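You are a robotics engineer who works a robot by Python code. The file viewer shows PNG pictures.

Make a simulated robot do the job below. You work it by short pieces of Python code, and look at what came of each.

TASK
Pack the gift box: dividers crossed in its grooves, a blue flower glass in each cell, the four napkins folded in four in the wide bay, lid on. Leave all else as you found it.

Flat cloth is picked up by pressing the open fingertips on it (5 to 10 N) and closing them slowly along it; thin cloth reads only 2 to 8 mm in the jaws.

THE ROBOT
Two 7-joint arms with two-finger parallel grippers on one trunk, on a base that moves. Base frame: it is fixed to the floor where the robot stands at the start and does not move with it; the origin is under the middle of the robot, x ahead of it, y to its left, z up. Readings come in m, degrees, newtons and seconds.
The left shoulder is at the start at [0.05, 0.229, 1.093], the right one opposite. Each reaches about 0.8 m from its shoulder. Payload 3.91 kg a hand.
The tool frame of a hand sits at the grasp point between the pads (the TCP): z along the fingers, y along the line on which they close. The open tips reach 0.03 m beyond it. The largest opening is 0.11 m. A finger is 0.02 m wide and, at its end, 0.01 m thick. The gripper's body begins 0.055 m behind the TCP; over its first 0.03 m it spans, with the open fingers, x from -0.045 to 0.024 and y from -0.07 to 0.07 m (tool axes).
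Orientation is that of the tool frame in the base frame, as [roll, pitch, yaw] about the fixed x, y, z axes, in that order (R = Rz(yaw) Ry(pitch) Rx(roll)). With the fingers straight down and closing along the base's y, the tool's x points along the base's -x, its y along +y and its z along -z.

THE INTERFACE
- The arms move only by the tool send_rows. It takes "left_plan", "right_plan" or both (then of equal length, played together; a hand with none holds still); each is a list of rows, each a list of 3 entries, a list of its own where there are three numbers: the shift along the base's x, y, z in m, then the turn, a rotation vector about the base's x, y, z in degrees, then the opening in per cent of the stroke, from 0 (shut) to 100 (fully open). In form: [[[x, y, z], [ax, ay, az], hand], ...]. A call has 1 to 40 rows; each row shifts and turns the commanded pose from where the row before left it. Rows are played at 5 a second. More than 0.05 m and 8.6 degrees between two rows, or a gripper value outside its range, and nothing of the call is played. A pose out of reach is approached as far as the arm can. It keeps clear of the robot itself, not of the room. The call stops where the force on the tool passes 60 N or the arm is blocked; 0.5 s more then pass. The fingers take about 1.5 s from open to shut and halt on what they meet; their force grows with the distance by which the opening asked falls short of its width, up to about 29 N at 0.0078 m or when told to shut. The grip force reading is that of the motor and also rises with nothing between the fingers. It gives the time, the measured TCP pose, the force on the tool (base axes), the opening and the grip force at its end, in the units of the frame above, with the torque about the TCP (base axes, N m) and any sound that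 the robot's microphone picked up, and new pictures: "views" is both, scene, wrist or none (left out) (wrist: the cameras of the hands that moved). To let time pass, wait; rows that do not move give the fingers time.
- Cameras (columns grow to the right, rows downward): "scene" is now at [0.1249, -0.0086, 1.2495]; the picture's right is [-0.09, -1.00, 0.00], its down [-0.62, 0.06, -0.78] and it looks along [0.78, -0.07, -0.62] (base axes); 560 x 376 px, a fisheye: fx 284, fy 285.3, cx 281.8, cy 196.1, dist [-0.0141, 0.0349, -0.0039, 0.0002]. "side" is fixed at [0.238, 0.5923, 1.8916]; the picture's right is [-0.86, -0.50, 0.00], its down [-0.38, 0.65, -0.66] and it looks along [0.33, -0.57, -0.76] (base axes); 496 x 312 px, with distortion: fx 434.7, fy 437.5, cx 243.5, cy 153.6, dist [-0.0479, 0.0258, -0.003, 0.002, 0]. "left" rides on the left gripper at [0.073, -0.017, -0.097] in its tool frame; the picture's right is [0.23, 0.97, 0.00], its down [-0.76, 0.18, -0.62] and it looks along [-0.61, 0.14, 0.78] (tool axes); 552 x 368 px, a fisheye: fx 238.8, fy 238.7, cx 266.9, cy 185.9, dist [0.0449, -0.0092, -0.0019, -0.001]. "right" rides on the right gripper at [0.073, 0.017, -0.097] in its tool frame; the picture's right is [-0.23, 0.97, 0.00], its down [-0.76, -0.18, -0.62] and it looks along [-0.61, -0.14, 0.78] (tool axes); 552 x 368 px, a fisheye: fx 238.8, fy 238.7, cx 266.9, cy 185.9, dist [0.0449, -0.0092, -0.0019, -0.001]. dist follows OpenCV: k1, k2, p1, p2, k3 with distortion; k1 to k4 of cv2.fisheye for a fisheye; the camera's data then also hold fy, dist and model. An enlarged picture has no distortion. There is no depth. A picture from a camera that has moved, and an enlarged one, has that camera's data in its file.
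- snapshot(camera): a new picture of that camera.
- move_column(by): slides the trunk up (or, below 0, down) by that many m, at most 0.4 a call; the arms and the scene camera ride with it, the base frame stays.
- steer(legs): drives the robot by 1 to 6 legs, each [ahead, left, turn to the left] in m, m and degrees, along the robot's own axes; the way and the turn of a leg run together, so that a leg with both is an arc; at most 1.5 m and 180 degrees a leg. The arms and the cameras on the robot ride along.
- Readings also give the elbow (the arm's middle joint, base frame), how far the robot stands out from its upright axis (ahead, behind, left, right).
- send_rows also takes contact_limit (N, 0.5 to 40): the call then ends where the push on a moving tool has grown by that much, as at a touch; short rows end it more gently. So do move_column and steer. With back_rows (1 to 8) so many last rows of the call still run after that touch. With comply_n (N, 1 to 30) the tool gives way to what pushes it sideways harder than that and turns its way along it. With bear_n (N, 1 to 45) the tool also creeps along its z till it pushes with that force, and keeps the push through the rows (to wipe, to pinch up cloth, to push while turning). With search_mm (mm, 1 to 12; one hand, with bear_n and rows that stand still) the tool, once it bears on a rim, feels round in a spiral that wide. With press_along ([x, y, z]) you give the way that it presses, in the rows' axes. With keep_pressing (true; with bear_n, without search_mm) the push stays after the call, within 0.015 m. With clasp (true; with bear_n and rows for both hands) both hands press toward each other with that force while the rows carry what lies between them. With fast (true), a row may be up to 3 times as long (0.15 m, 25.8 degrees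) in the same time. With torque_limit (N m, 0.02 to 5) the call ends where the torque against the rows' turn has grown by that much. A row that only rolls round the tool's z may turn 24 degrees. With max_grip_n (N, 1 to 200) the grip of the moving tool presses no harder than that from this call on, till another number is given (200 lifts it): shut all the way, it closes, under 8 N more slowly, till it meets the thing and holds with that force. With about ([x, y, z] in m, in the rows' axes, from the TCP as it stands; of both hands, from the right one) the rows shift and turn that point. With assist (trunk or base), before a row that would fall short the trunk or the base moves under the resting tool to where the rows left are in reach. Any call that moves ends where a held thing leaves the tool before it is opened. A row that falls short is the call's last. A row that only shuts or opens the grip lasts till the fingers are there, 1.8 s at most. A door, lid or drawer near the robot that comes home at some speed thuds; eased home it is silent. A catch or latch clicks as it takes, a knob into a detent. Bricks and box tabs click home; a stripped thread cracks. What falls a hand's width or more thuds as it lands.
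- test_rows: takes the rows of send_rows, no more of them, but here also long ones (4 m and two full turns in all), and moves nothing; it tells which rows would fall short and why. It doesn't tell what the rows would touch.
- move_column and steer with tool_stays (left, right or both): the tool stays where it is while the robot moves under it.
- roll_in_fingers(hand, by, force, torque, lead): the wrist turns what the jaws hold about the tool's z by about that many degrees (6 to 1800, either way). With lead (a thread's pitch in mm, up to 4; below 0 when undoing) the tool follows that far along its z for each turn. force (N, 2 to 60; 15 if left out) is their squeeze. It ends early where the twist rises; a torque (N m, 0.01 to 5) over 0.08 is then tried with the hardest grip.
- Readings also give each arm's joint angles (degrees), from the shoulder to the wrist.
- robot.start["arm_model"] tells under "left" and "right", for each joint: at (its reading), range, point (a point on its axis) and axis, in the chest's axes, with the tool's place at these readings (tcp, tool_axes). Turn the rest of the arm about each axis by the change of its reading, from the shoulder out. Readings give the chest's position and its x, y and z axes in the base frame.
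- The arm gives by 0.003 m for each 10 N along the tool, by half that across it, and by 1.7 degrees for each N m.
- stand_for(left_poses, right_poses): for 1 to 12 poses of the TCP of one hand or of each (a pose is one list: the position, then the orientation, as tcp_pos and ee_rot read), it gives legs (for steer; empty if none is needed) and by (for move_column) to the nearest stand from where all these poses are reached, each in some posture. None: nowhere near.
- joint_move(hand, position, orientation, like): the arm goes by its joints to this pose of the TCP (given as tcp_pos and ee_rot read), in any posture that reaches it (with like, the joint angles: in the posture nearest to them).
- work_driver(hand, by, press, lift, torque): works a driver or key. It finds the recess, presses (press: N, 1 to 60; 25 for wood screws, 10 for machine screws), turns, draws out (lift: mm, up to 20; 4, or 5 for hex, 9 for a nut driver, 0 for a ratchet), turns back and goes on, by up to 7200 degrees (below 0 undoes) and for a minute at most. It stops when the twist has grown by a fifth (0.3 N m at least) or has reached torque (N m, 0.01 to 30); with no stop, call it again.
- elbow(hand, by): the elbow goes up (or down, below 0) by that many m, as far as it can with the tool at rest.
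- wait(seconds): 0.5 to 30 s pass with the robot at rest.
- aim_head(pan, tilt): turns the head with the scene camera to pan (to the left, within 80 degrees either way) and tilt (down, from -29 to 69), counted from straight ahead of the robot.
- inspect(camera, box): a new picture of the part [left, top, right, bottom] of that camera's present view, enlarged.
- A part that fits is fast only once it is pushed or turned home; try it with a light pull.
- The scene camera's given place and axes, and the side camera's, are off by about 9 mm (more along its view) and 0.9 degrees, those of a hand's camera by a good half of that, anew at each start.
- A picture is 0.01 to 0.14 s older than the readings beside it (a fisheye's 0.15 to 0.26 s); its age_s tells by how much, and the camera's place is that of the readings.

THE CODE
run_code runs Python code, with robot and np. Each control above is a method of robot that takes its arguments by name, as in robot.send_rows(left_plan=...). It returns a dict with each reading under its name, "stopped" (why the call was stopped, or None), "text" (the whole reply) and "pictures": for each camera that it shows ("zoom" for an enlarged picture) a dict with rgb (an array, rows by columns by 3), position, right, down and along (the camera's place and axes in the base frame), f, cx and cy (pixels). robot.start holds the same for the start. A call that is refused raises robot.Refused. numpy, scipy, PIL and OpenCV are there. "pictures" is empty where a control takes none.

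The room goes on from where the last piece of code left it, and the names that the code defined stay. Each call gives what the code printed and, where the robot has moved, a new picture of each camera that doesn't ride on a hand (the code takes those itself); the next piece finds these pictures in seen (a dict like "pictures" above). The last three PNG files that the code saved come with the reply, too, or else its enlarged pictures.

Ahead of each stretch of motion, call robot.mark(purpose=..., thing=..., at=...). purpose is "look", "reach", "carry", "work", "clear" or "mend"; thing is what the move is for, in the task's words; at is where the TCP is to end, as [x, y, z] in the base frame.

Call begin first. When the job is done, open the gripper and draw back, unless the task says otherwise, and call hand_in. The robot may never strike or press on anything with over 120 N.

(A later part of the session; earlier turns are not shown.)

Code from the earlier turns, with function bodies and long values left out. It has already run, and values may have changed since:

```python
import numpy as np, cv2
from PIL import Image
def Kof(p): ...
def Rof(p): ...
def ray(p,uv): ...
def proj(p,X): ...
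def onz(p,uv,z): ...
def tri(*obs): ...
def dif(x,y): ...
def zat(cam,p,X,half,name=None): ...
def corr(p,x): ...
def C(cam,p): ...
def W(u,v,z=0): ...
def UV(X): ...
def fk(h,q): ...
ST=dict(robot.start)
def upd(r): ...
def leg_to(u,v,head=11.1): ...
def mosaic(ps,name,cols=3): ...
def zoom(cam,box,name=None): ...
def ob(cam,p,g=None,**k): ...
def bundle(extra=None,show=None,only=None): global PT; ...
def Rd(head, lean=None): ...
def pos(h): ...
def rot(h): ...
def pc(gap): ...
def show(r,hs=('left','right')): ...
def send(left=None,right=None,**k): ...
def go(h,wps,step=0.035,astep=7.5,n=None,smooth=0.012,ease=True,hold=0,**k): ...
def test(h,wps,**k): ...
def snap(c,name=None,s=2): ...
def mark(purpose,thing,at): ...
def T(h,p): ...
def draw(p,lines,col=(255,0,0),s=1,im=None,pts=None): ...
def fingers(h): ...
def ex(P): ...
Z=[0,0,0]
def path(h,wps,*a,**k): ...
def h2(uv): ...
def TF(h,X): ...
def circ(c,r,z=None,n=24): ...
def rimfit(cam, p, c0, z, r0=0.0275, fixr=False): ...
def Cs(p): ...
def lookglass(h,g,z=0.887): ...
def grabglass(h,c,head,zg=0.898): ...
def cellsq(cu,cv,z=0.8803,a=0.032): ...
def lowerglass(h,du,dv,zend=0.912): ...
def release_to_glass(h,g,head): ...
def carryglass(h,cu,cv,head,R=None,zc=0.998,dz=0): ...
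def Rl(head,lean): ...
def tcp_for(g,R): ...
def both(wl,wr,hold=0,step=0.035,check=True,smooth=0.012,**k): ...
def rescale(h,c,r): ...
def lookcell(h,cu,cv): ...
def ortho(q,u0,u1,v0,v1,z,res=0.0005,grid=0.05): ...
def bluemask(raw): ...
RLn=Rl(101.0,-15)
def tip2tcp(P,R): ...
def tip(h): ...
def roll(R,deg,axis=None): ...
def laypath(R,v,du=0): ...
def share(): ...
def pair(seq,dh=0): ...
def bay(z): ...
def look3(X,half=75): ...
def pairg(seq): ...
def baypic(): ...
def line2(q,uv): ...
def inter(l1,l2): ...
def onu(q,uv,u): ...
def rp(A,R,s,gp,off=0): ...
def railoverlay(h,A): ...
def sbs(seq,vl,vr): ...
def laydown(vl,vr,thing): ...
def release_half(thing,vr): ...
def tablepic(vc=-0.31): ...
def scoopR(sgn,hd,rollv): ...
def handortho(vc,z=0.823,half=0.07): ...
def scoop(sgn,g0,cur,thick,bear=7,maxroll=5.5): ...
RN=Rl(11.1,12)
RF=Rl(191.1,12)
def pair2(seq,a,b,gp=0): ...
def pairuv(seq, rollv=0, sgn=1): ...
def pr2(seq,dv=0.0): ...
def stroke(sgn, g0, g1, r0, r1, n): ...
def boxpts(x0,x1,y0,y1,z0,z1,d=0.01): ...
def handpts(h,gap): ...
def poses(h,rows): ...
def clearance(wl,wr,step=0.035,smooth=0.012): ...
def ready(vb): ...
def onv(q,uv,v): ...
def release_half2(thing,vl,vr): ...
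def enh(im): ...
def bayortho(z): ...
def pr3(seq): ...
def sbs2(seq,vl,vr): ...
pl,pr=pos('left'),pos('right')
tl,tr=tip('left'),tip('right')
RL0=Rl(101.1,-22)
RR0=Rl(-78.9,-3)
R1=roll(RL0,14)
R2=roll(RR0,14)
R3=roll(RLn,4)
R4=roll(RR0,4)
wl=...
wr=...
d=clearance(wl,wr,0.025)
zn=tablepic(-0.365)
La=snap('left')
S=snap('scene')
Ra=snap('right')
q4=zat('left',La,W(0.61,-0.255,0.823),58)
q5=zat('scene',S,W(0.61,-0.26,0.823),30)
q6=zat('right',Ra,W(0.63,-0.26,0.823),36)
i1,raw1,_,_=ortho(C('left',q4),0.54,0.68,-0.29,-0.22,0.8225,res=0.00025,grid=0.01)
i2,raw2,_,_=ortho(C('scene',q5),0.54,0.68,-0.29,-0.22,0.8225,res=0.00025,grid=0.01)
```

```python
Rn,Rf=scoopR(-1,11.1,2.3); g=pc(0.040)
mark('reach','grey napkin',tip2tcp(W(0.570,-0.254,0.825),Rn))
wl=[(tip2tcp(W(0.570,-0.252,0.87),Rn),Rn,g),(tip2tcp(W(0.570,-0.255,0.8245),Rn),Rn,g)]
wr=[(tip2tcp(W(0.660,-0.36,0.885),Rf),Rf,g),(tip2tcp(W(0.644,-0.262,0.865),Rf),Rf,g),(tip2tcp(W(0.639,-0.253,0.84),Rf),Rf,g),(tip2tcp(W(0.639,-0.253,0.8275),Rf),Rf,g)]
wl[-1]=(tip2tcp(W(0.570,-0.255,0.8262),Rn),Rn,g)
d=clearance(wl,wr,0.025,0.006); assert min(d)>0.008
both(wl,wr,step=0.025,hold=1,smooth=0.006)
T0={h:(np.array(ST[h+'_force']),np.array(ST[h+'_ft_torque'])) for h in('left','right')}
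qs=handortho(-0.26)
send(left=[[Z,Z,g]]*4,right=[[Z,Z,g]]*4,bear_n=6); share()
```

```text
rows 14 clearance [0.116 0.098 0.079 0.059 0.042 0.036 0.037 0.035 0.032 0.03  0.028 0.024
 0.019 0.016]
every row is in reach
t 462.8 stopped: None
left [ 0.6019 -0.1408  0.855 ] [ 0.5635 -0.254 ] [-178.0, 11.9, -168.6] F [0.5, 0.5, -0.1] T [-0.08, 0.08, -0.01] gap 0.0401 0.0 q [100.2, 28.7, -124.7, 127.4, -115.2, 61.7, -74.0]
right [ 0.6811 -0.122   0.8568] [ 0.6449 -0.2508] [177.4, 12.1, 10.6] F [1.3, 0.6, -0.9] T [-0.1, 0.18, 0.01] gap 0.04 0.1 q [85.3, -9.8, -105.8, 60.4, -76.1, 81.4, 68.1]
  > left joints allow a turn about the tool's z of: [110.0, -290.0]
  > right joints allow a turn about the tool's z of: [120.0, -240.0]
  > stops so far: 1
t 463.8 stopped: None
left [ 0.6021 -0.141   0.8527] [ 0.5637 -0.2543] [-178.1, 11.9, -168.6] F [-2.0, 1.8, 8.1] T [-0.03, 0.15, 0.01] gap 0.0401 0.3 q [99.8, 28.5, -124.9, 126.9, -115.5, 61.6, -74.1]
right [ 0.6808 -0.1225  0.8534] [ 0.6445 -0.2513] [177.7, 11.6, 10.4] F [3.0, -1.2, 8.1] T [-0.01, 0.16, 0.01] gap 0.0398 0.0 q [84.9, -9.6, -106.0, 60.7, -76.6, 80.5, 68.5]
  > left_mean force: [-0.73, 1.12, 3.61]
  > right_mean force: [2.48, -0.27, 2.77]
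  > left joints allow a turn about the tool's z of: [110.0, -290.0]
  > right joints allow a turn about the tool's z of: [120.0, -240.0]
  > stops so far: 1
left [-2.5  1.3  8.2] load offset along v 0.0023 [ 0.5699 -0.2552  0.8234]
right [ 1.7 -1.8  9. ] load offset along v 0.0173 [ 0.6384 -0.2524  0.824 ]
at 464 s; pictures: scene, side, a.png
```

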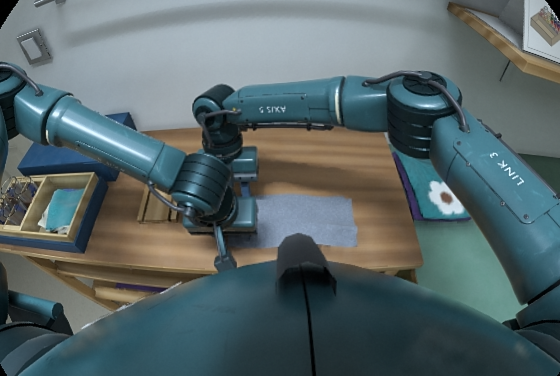

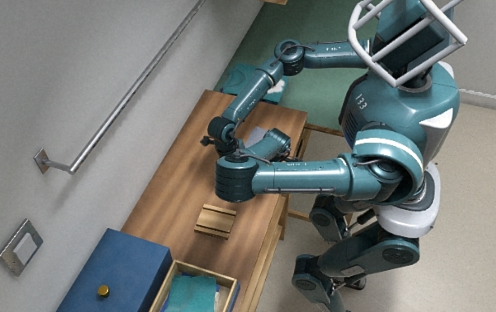

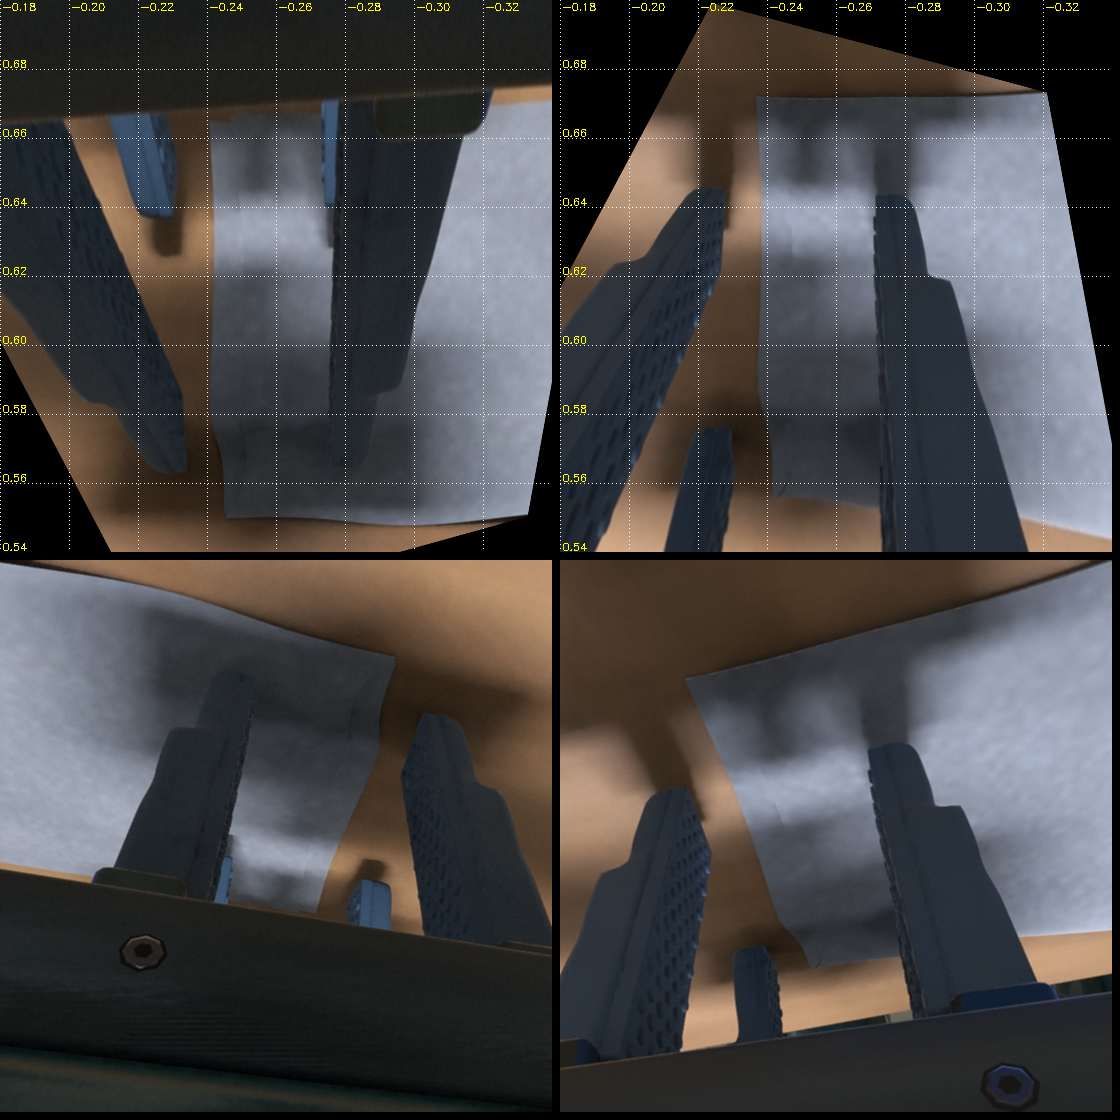

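```python
scoop(-1,0.040,2.3,0.0020,maxroll=6.5)
a,b=tip('left'),tip('right')
mark('carry','grey napkin',tip2tcp(W(a[0],a[1]-0.02,0.875),RN))
wl,wr=pair2([(0,-0.001,0.834),(0,-0.006,0.85),(0,-0.02,0.875)],a,b)
both(wl,wr,step=0.010,hold=2,max_grip_n=200)
zn,za,zb=look3(W(0.605,-0.29,0.85)); print(a,b)
```

```text
t 471.6 stopped: None
left [ 0.606  -0.1573  0.853 ] [ 0.5644 -0.271 ] [-173.2, 12.4, -167.5] F [0.0, 2.4, 7.6] T [-0.12, 0.04, -0.02] gap 0.0065 8.6 q [98.1, 29.0, -123.3, 127.0, -118.2, 58.9, -72.3]
right [ 0.6825 -0.1384  0.8539] [ 0.6431 -0.2672] [173.5, 11.6, 9.7] F [1.5, 1.4, 5.4] T [-0.05, 0.16, 0.0] gap 0.002 29.2 q [85.8, -9.1, -107.4, 61.9, -76.7, 83.3, 69.6]
  > left_mean force: [0.29, 2.3, 6.82]
  > right_mean force: [1.27, 1.49, 7.32]
  > left joints allow a turn about the tool's z of: [120.0, -300.0]
  > right joints allow a turn about the tool's z of: [100.0, -240.0]
  > stops so far: 1
left [-0.5  1.9  7.7] load offset along v -0.0101 [ 0.5709 -0.2744  0.8239]
right [0.2 0.8 6.3] load offset along v 0.007 [ 0.637  -0.2705  0.8247]
every row is in reach
t 473.5 stopped: None
left [ 0.6105 -0.1797  0.9012] [ 0.5645 -0.2939] [179.7, 11.4, -168.9] F [0.5, 0.6, -0.3] T [-0.08, 0.06, -0.02] gap 0.0016 29.2 q [104.2, 21.6, -116.8, 124.8, -103.1, 67.9, -74.5]
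right [ 0.6878 -0.1615  0.902 ] [ 0.6438 -0.2909] [179.5, 12.2, 11.0] F [1.6, 0.4, -1.3] T [-0.09, 0.24, 0.02] gap 0.002 28.3 q [90.5, 0.5, -102.8, 73.8, -74.3, 82.2, 70.5]
  > left_mean force: [0.44, 0.6, -0.16]
  > right_mean force: [1.5, 0.26, -1.21]
  > left joints allow a turn about the tool's z of: [100.0, -270.0]
  > right joints allow a turn about the tool's z of: [120.0, -240.0]
  > stops so far: 1
[ 0.5709 -0.2744  0.8239] [ 0.637  -0.2705  0.8247]
at 474 s; pictures: scene, side, a.png
```

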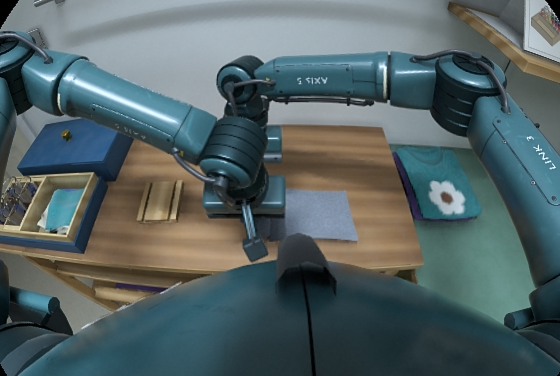

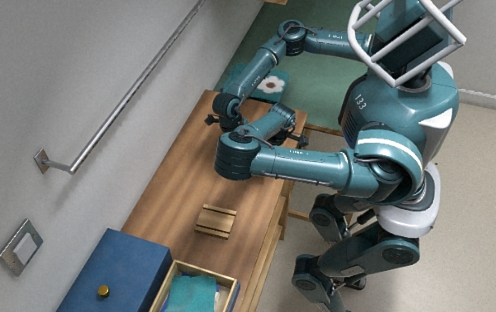

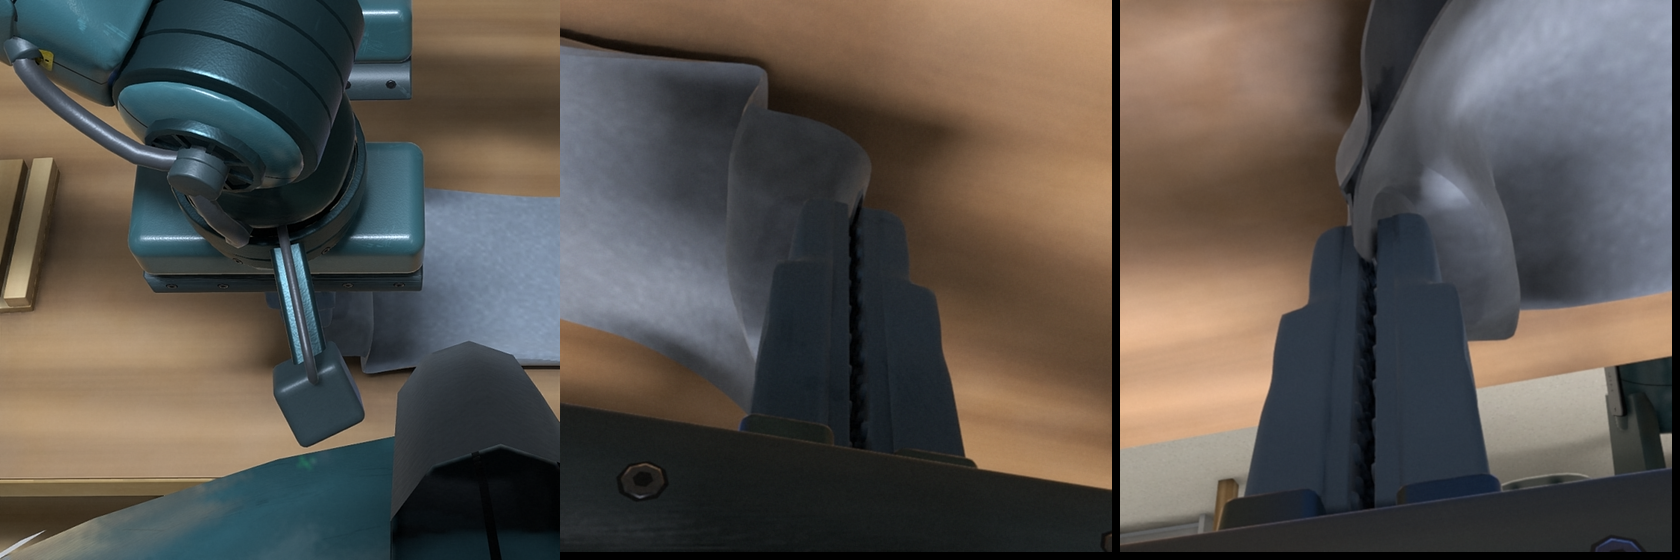

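```python
UNc,UFc=0.570,0.637
mark('carry','grey napkin',tip2tcp(W(UNc,0.04,1.075),RN))
wl,wr=pr2([(-0.345,0.935,0),(-0.41,1.01,0),(-0.458,1.078,0)],dv=0.001)
both(wl,wr,step=0.025,hold=1); print(UV(np.array(ST['right_elbow'])))
r=upd(robot.steer(legs=[leg_to(0.212,0.162)])); show(r)
r=upd(robot.wait(seconds=0.6))
print(ST['robot x, y, heading'],UV(np.array(ST['robot x, y, heading'][:2]+[0])),tip('left'),tip('right'))
zn,za,zb=look3(W(0.605,0.08,0.93),half=85)
```

```text
every row is in reach
t 476.5 stopped: None
left [ 0.6412 -0.341   1.1067] [ 0.5636 -0.4581] [180.0, 12.0, -168.8] F [0.5, 0.6, -0.2] T [-0.07, 0.06, -0.02] gap 0.0016 29.1 q [119.7, -3.0, -90.9, 93.6, -72.4, 87.3, -83.5]
right [ 0.7194 -0.325   1.1086] [ 0.6434 -0.4574] [-179.9, 12.2, 11.0] F [1.5, 0.4, -1.3] T [-0.1, 0.24, 0.03] gap 0.002 29.1 q [110.1, 28.9, -91.6, 90.7, -61.1, 103.1, 64.5]
  > left joints allow a turn about the tool's z of: [90.0, -260.0]
  > right joints allow a turn about the tool's z of: [130.0, -240.0]
  > stops so far: 1
[ 0.53   -0.7123  1.2481]
t 481.3 stopped: None
left [0.5382 0.1567 1.1074] [0.5583 0.0502] [-179.9, 12.0, -168.3] F [0.5, 0.7, -0.2] T [-0.08, 0.07, -0.03] gap 0.0016 28.6 q [119.7, -2.9, -90.8, 93.7, -72.5, 87.2, -83.5]
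right [0.616  0.1731 1.1081] [0.6378 0.0513] [-179.9, 12.2, 11.5] F [1.4, 1.0, -1.3] T [-0.17, 0.22, 0.03] gap 0.002 28.6 q [110.1, 28.8, -91.6, 90.7, -61.1, 103.1, 64.6]
  > stops so far: 1
[0.1788, 0.1944, 11.0] [0.2129 0.1563 0.    ] [0.5645 0.0497 1.078 ] [0.6315 0.0508 1.0788]
at 482 s; pictures: scene, side, a.png
```

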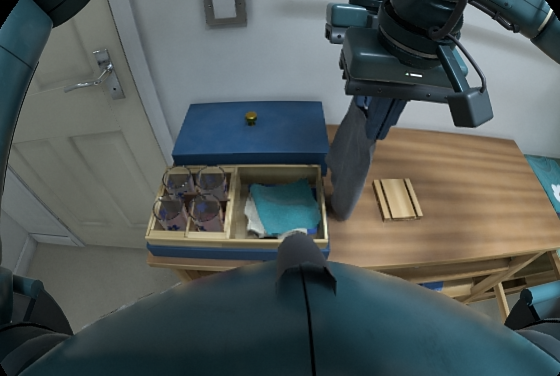

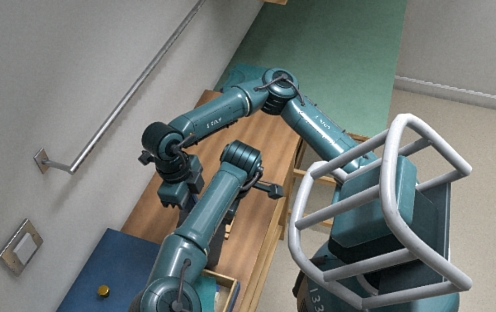

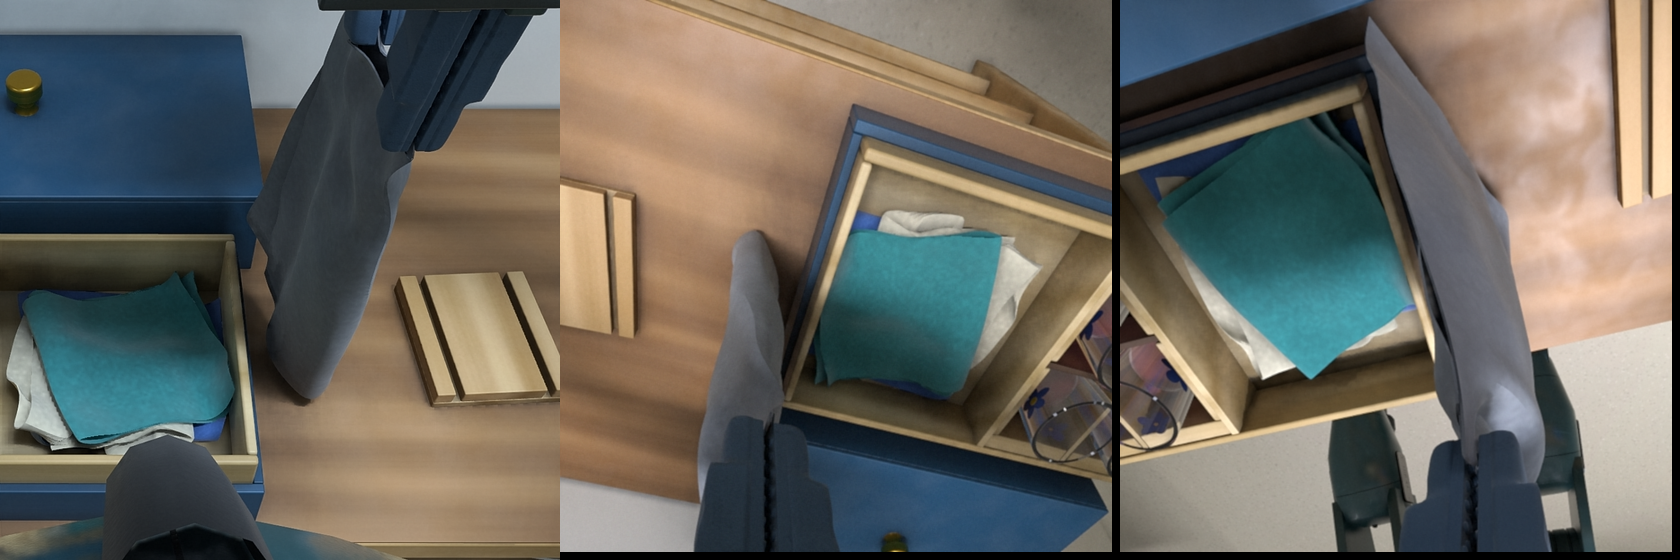

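```python
X,e=tri((C('scene',zn),(308,398)),(C('left',za),(194,230))); print(UV(X),e)
for uv in [(250,220),(262,190)]:
    X,e=tri((C('scene',zn),uv),(C('right',zb),(248,16))); print(UV(X),e)
S=snap('scene'); q1=zat('scene',S,W(0.60,0.05,1.05),45); q2=zat('scene',S,W(0.62,0.05,0.90),45); q3=zoom('side',[160,160,260,280]); q4=zoom('right',[215,60,315,190]); q5=zoom('left',[215,60,315,190])
def br(q): return np.clip((q['rgb']/255.)**0.6*255,0,255).astype(np.uint8)
mosaic([br(q1),br(q2),br(q3),br(q4),br(q5)],'a',3)
```

```text
[0.5943 0.0377 0.8361] [0.0007, 0.0007]
[0.7136 0.0724 0.8756] [0.0026, 0.0026]
[0.7147 0.0685 0.9033] [0.0032, 0.0032]
at 483 s; pictures: a.png
```

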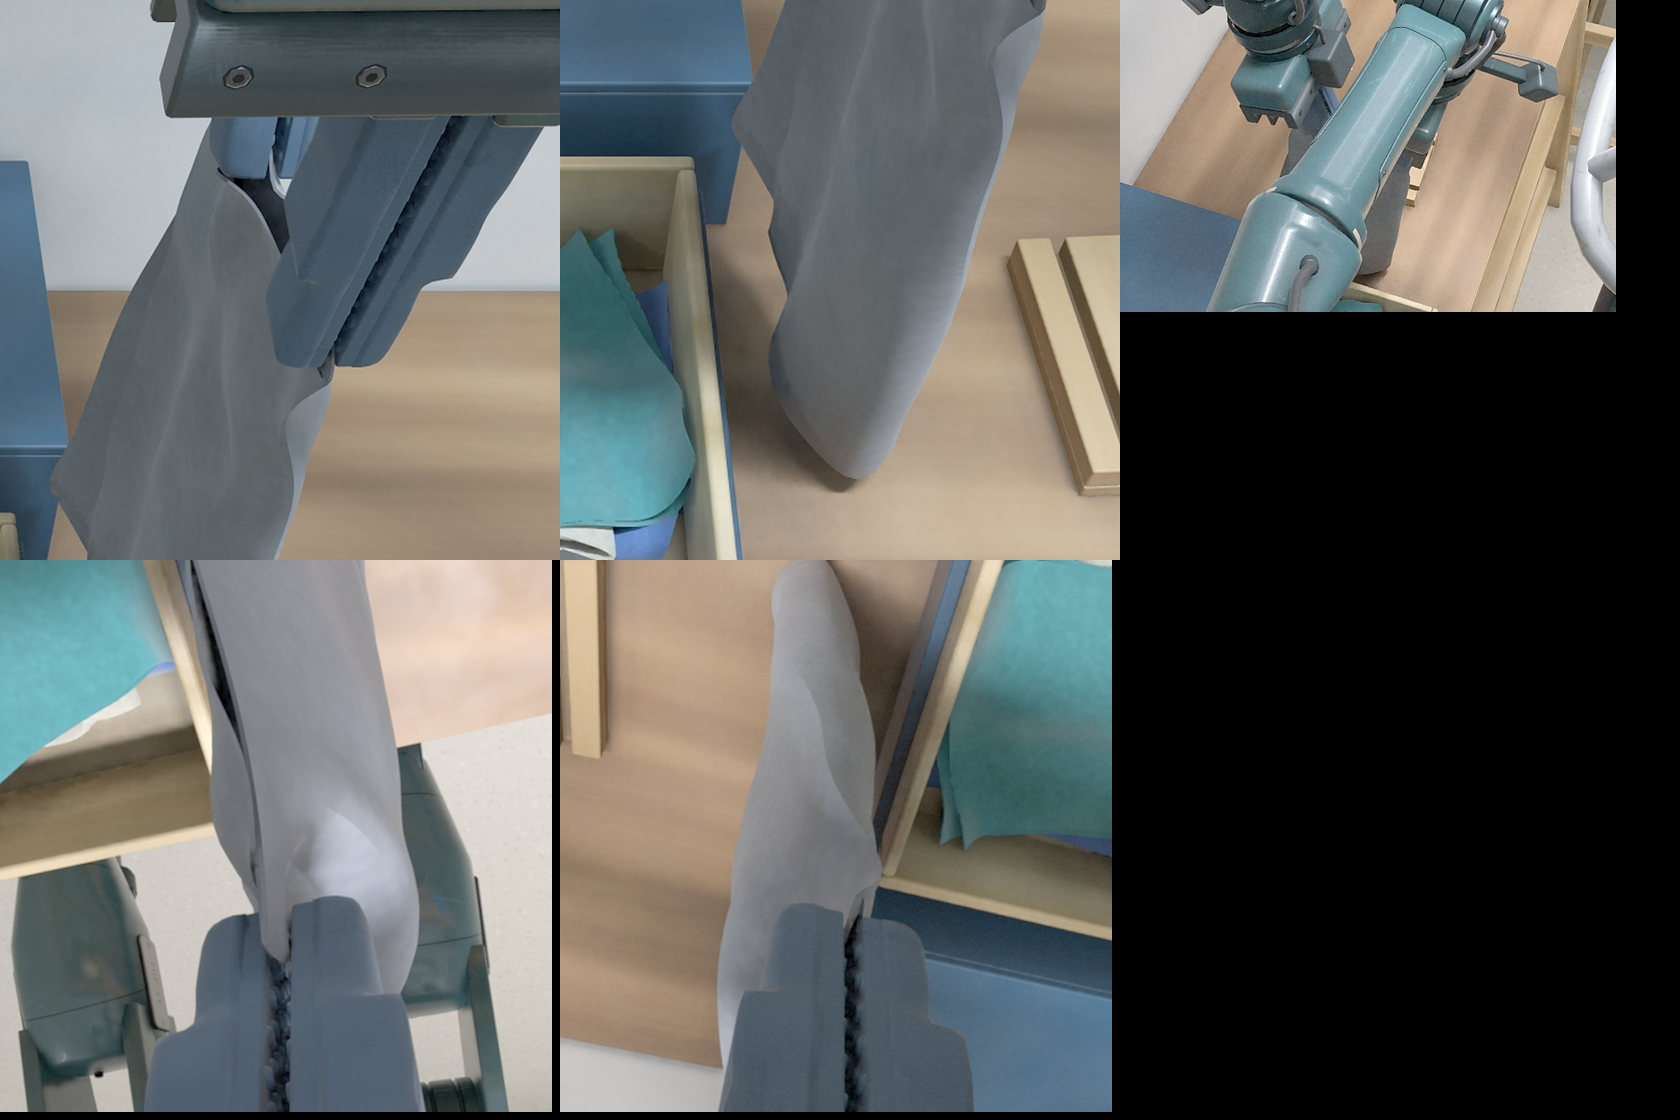

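```python
q4=zoom('right',[238,115,288,165]); q5=zoom('left',[245,115,295,165]); q1=zat('scene',S,T('right',[0,0,0.035]),20); q2=zat('scene',S,T('left',[0,0,0.035]),20)
Sd=snap('side'); q3=zat('side',Sd,T('right',[0,0,0.04]),18)
mosaic([br(q4),br(q5),br(q1),br(q2),br(q3)],'a',3)
```

```text
at 483 s; pictures: a.png
```

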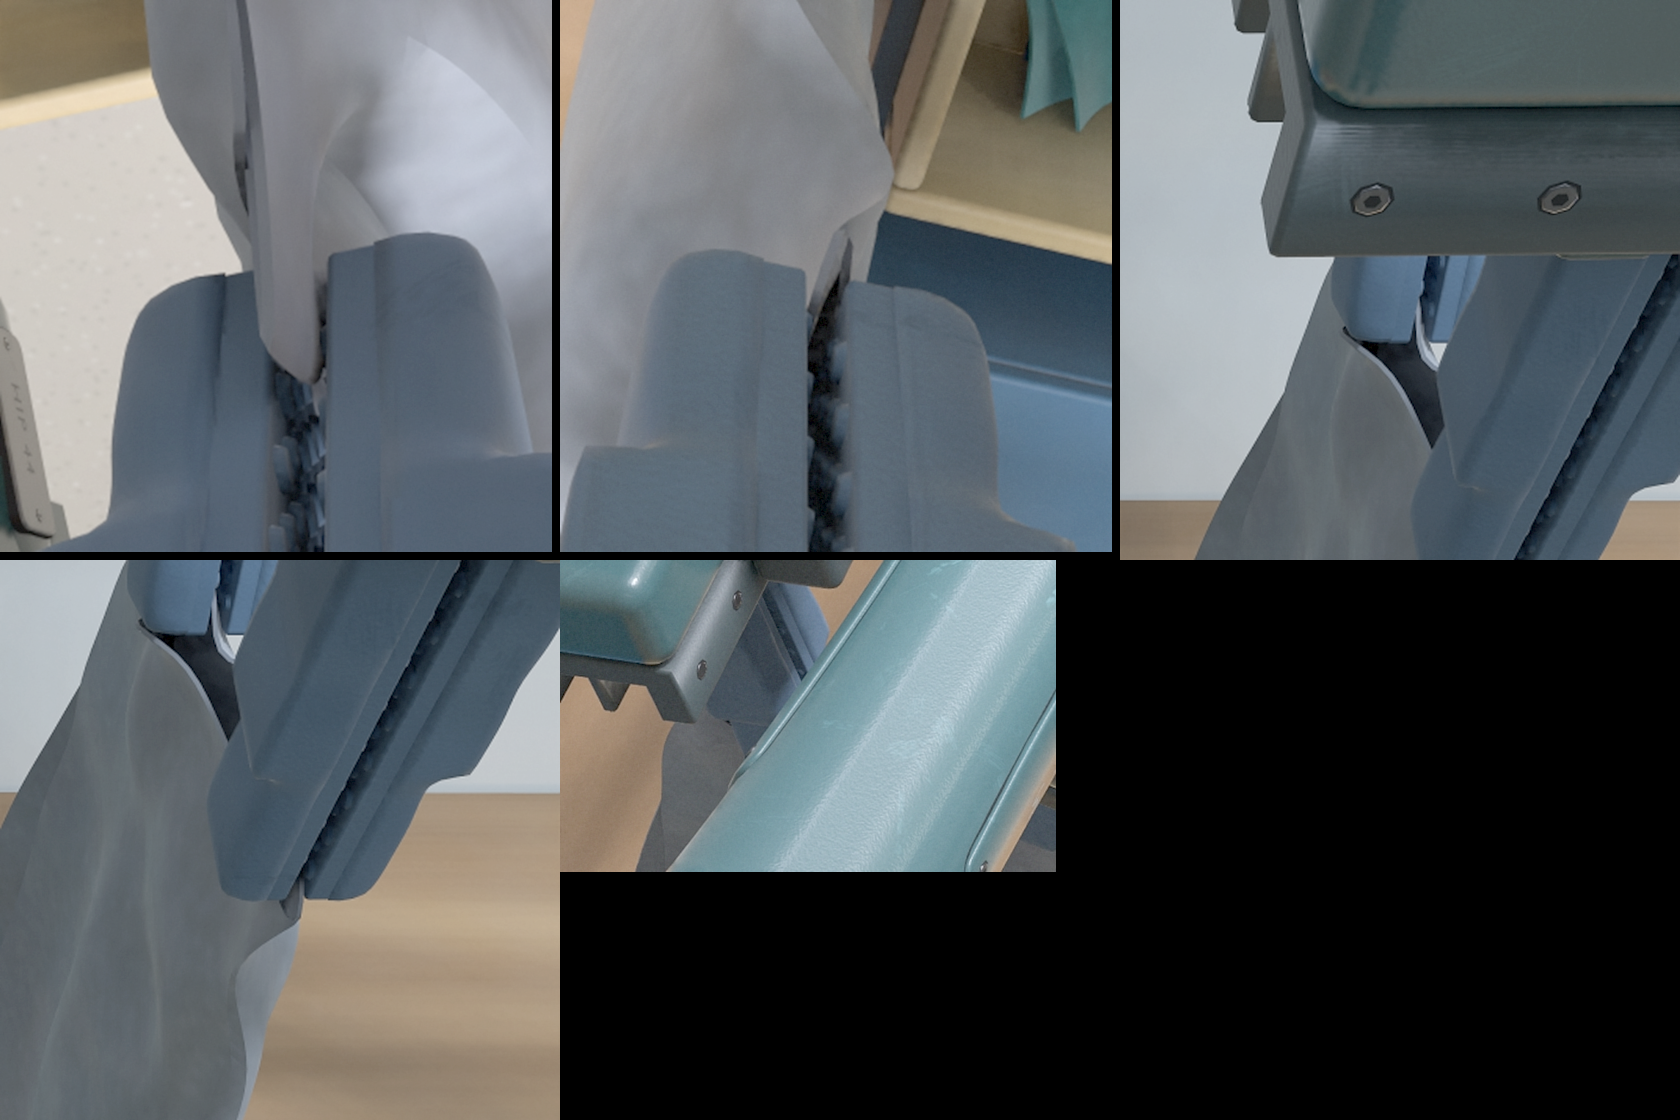

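```python
def pr4(seq):
    return [(tip2tcp(W(un,vn,zn_),RN),RN,pc(g)) for un,vn,zn_,uf,vf,zf,g in seq],[(tip2tcp(W(uf,vf,zf),RF),RF,pc(g)) for un,vn,zn_,uf,vf,zf,g in seq]
mark('work','grey napkin',tip2tcp(W(0.565,0.175,1.013),RN))
wl,wr=pr4([(0.563,0.052,1.078,0.630,0.053,1.051,0),(0.563,0.106,1.052,0.630,0.10,1.025,0),(0.563,0.175,1.013,0.630,0.16,0.99,0)])
d=clearance(wl,wr,0.014,0.006); assert min(d)>0.006
both(wl,wr,step=0.014,hold=3,smooth=0.006)
zn,za,zb=look3(W(0.61,0.12,0.94),70)
S=snap('scene'); q4=zoom('right',[190,40,350,200]); q1=zat('scene',S,T('right',[0,0,0.05]),35); q3=zoom('side',[130,200,250,312])
mosaic([br(zn),br(za),br(zb),br(q1),br(q4),br(q3)],'a',3)
```

```text
rows 13 clearance [0.016 0.017 0.018 0.018 0.018 0.019 0.019 0.019 0.019 0.019 0.019 0.02
 0.02 ]
every row is in reach
t 485.8 stopped: None
left [0.5127 0.279  1.0414] [0.5568 0.1751] [-179.9, 12.0, -168.8] F [2.6, 0.1, -1.3] T [-0.08, 0.01, -0.03] gap 0.0016 29.3 q [115.0, 19.8, -97.9, 120.0, -81.1, 80.9, -81.5]
right [0.5928 0.28   1.0192] [0.6356 0.1606] [-179.9, 12.1, 11.0] F [-0.5, 1.0, 0.0] T [-0.09, 0.31, -0.01] gap 0.002 29.0 q [101.2, 12.2, -95.2, 84.6, -67.3, 92.0, 72.0]
  > left_mean force: [2.64, 0.11, -1.43]
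  > right_mean force: [-0.74, 1.04, 0.13]
  > left joints allow a turn about the tool's z of: [90.0, -150.0]
  > right joints allow a turn about the tool's z of: [130.0, -240.0]
  > stops so far: 1
at 486 s; pictures: scene, side, a.png
```

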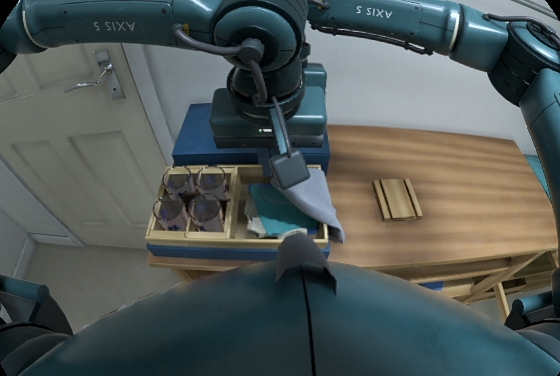

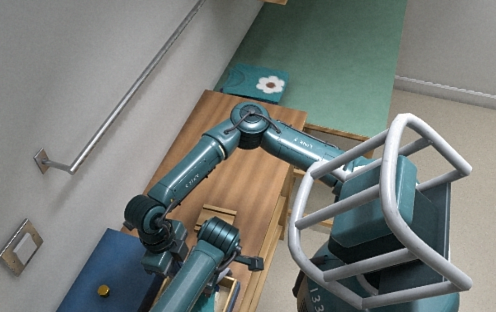

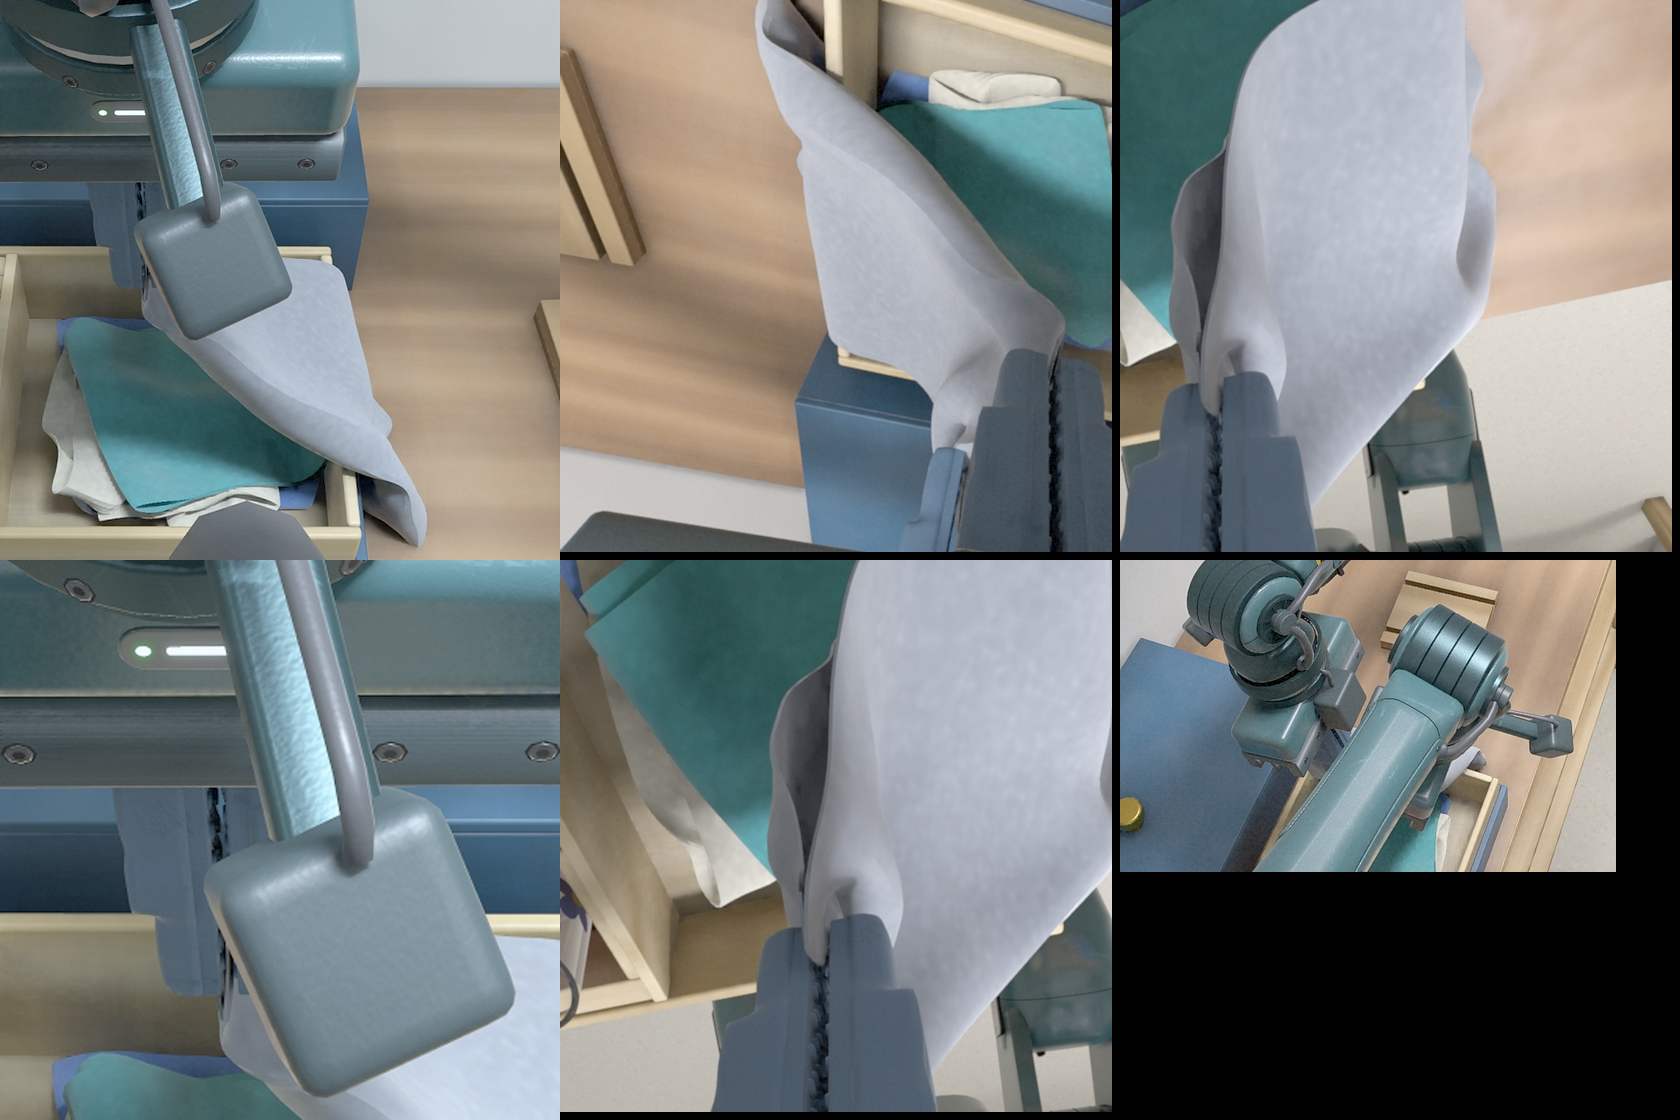

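```python
i1=ortho(C('left',za),0.52,0.71,0.02,0.21,0.884,res=0.00035,grid=0.02)[0]; i2=ortho(C('right',snap('right')),0.52,0.71,0.02,0.21,0.884,res=0.00035,grid=0.02)[0]; i3=ortho(C('scene',zn),0.52,0.71,0.02,0.21,0.884,res=0.00035,grid=0.02)[0]
mosaic([i3,i1,i2],'a',3)
```

```text
at 486 s; pictures: a.png
```

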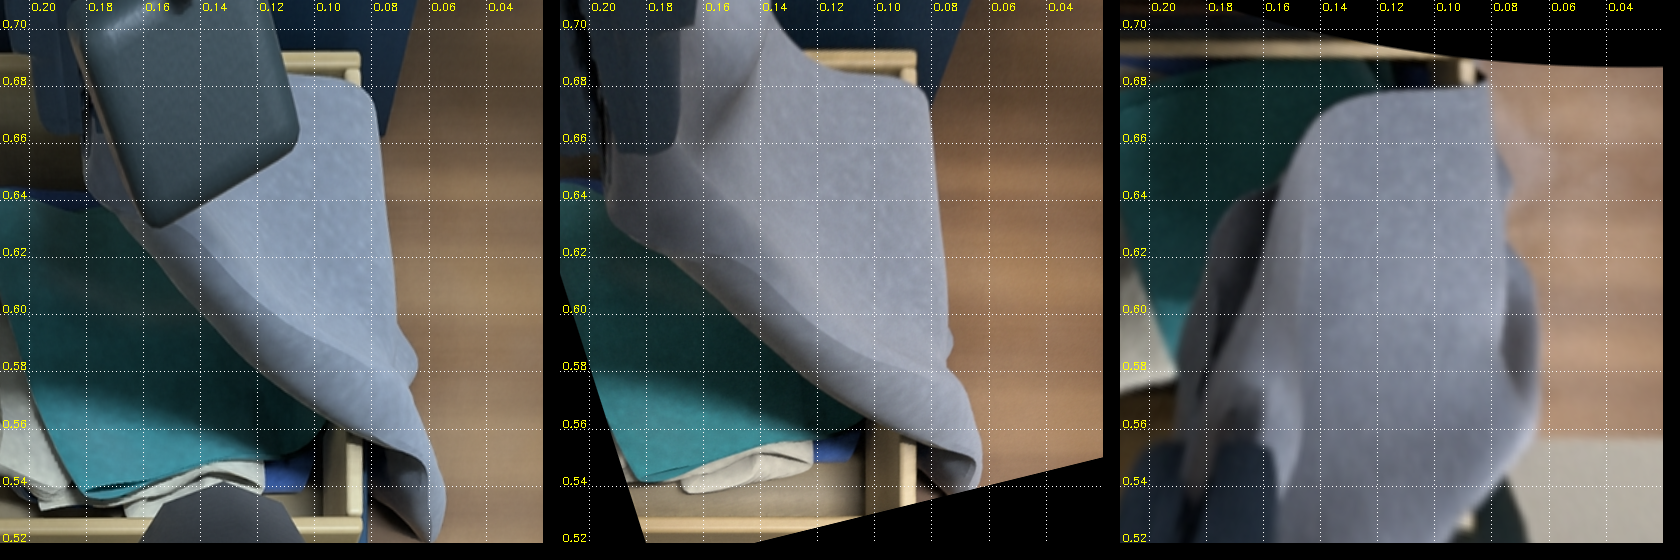

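```python
mark('work','grey napkin',tip2tcp(W(0.558,0.278,0.964),RN))
wl,wr=pr4([(0.559,0.225,0.986,0.622,0.205,0.968,0),(0.558,0.262,0.969,0.621,0.238,0.955,0),(0.558,0.280,0.963,0.621,0.254,0.951,0)])
both(wl,wr,step=0.011,hold=3,smooth=0.006)
zn,za,zb=look3(W(0.61,0.15,0.88)); bayortho(0.87)
```

```text
every row is in reach
t 489.2 stopped: None
left [0.4877 0.3809 0.9933] [0.5519 0.2799] [179.9, 12.1, -169.0] F [2.7, -1.1, -0.6] T [-0.13, -0.03, -0.06] gap 0.0016 29.6 q [112.0, 40.8, -106.0, 134.2, -91.3, 78.1, -87.7]
right [0.5658 0.37   0.9799] [0.6264 0.2541] [-179.9, 12.1, 11.0] F [-0.9, 1.9, -0.8] T [-0.03, 0.27, -0.03] gap 0.0021 28.8 q [96.9, -4.3, -96.7, 70.7, -69.4, 88.7, 73.9]
  > left_mean force: [2.68, -0.89, -0.62]
  > right_mean force: [-0.84, 1.85, -0.65]
  > left joints allow a turn about the tool's z of: [80.0, -140.0]
  > right joints allow a turn about the tool's z of: [120.0, -240.0]
  > stops so far: 1
at 489 s; pictures: scene, side, a.png
```

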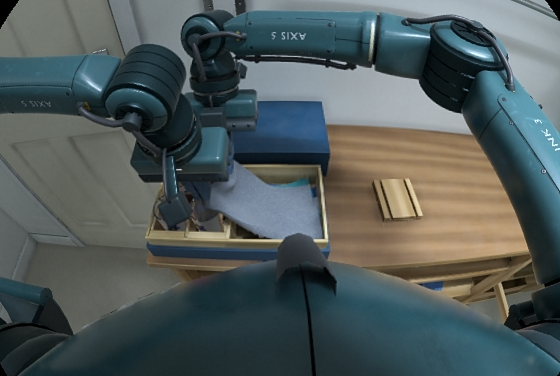

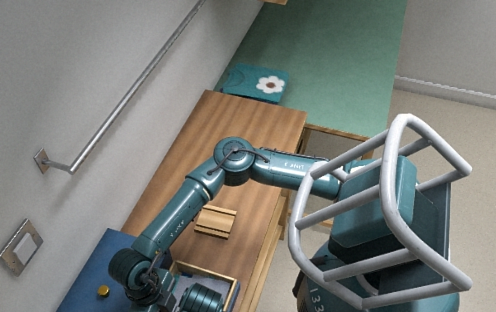

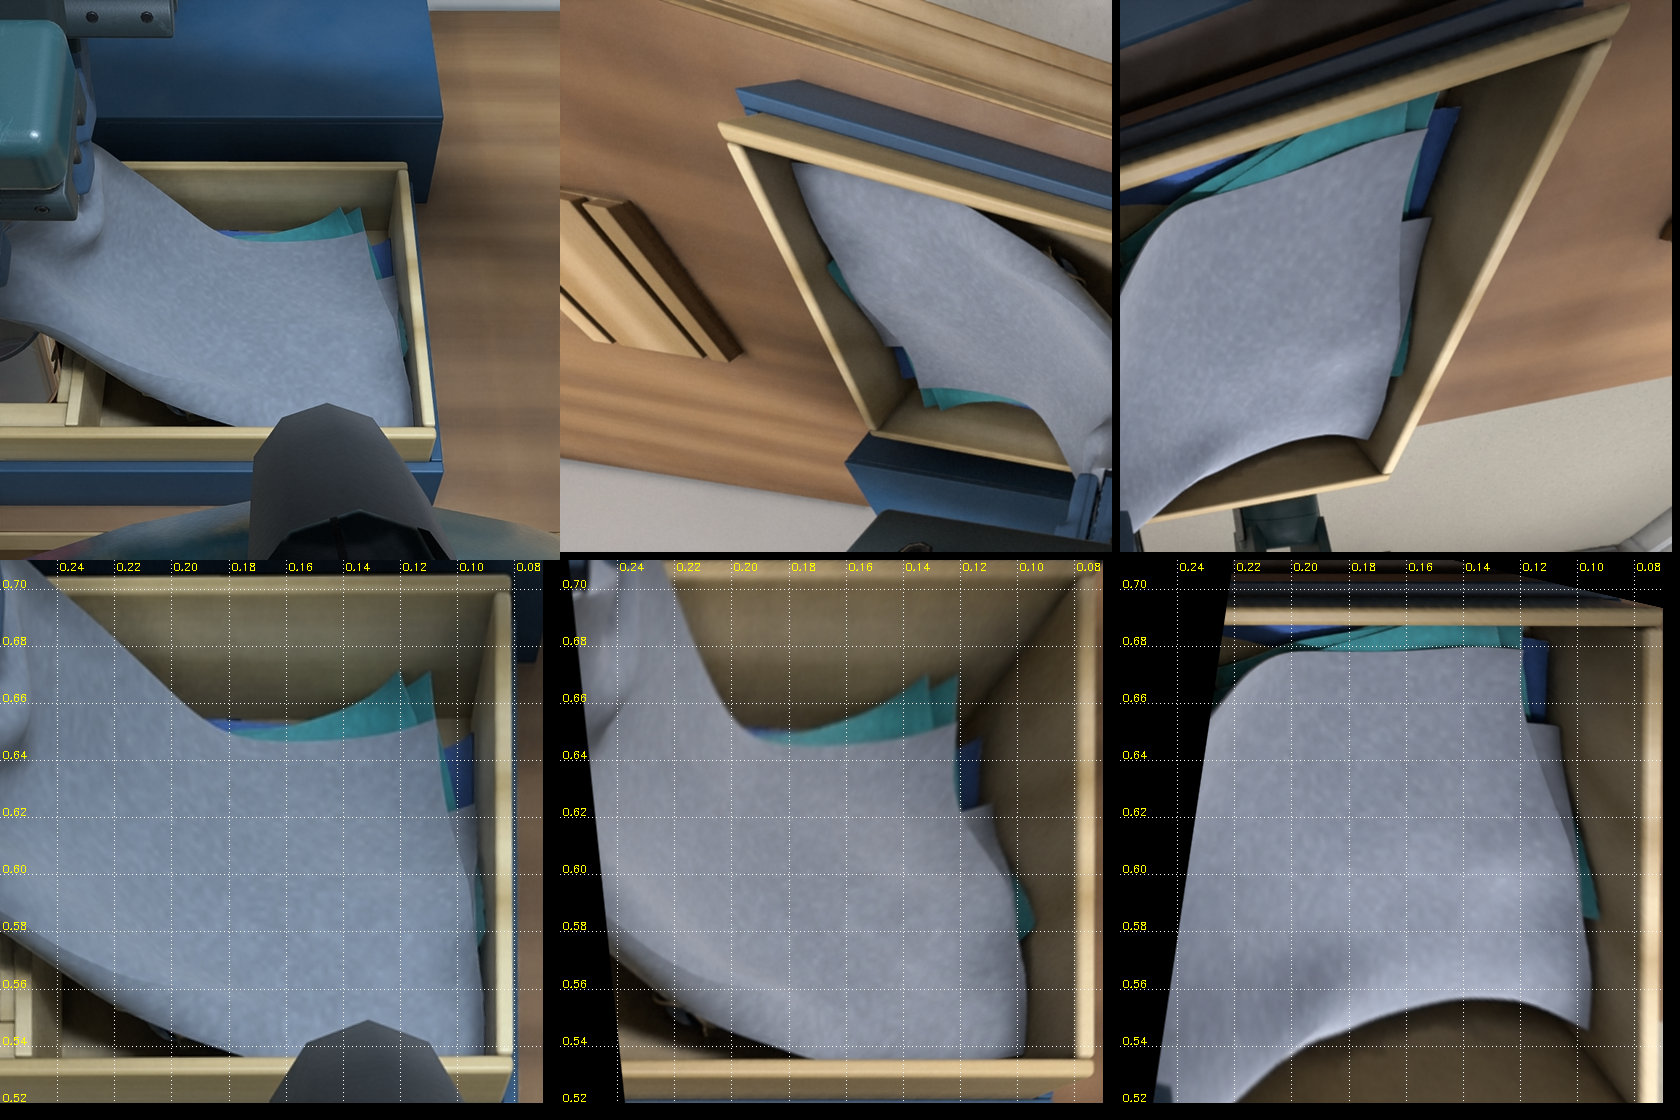

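```python
for nm,o in (('top far',[(365,233),(362,388),(307,130)]),('bottom far',[(394,275),(328,347),(311,219)])):
    X,e=tri((C('scene',zn),o[0]),(C('left',za),o[1]),(C('right',zb),o[2])); print(nm,UV(X),e)
mark('work','grey napkin',tip2tcp(W(0.562,0.112,0.863),RN))
wl,wr=pr4([(0.559,0.236,0.970,0.621,0.232,0.949,0),(0.560,0.188,0.945,0.622,0.196,0.926,0),(0.562,0.144,0.906,0.624,0.161,0.894,0),(0.563,0.114,0.866,0.625,0.135,0.863,0)])
d=clearance(wl,wr,0.013,0.004); assert min(d)>0.006
both(wl,wr,step=0.013,hold=2,smooth=0.004)
zn,za,zb=look3(W(0.61,0.165,0.86))
```

```text
top far [0.6737 0.1054 0.8458] [0.0016, 0.0025, 0.0016]
bottom far [0.6435 0.091  0.8458] [0.0012, 0.0023, 0.0014]
rows 20 clearance [0.013 0.013 0.014 0.015 0.015 0.015 0.015 0.015 0.014 0.015 0.015 0.015
 0.013 0.013 0.013 0.012 0.012 0.011 0.01  0.01 ]
every row is in reach
t 493.7 stopped: None
left [0.5237 0.2191 0.8952] [0.5561 0.1142] [-179.8, 11.9, -168.8] F [0.3, 0.6, -0.1] T [-0.06, 0.04, -0.02] gap 0.0016 28.6 q [98.0, 4.5, -109.9, 110.8, -101.3, 72.5, -71.3]
right [0.5946 0.2533 0.8933] [0.6322 0.1341] [180.0, 11.9, 11.5] F [1.4, 0.6, -1.2] T [-0.1, 0.22, 0.03] gap 0.002 29.4 q [91.3, 15.6, -104.7, 88.4, -76.8, 79.6, 69.7]
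  > left_mean force: [0.52, 0.49, -0.12]
  > right_mean force: [1.41, 0.47, -1.16]
  > left joints allow a turn about the tool's z of: [100.0, -170.0]
  > right joints allow a turn about the tool's z of: [120.0, -240.0]
  > stops so far: 1
at 494 s; pictures: scene, side, a.png
```

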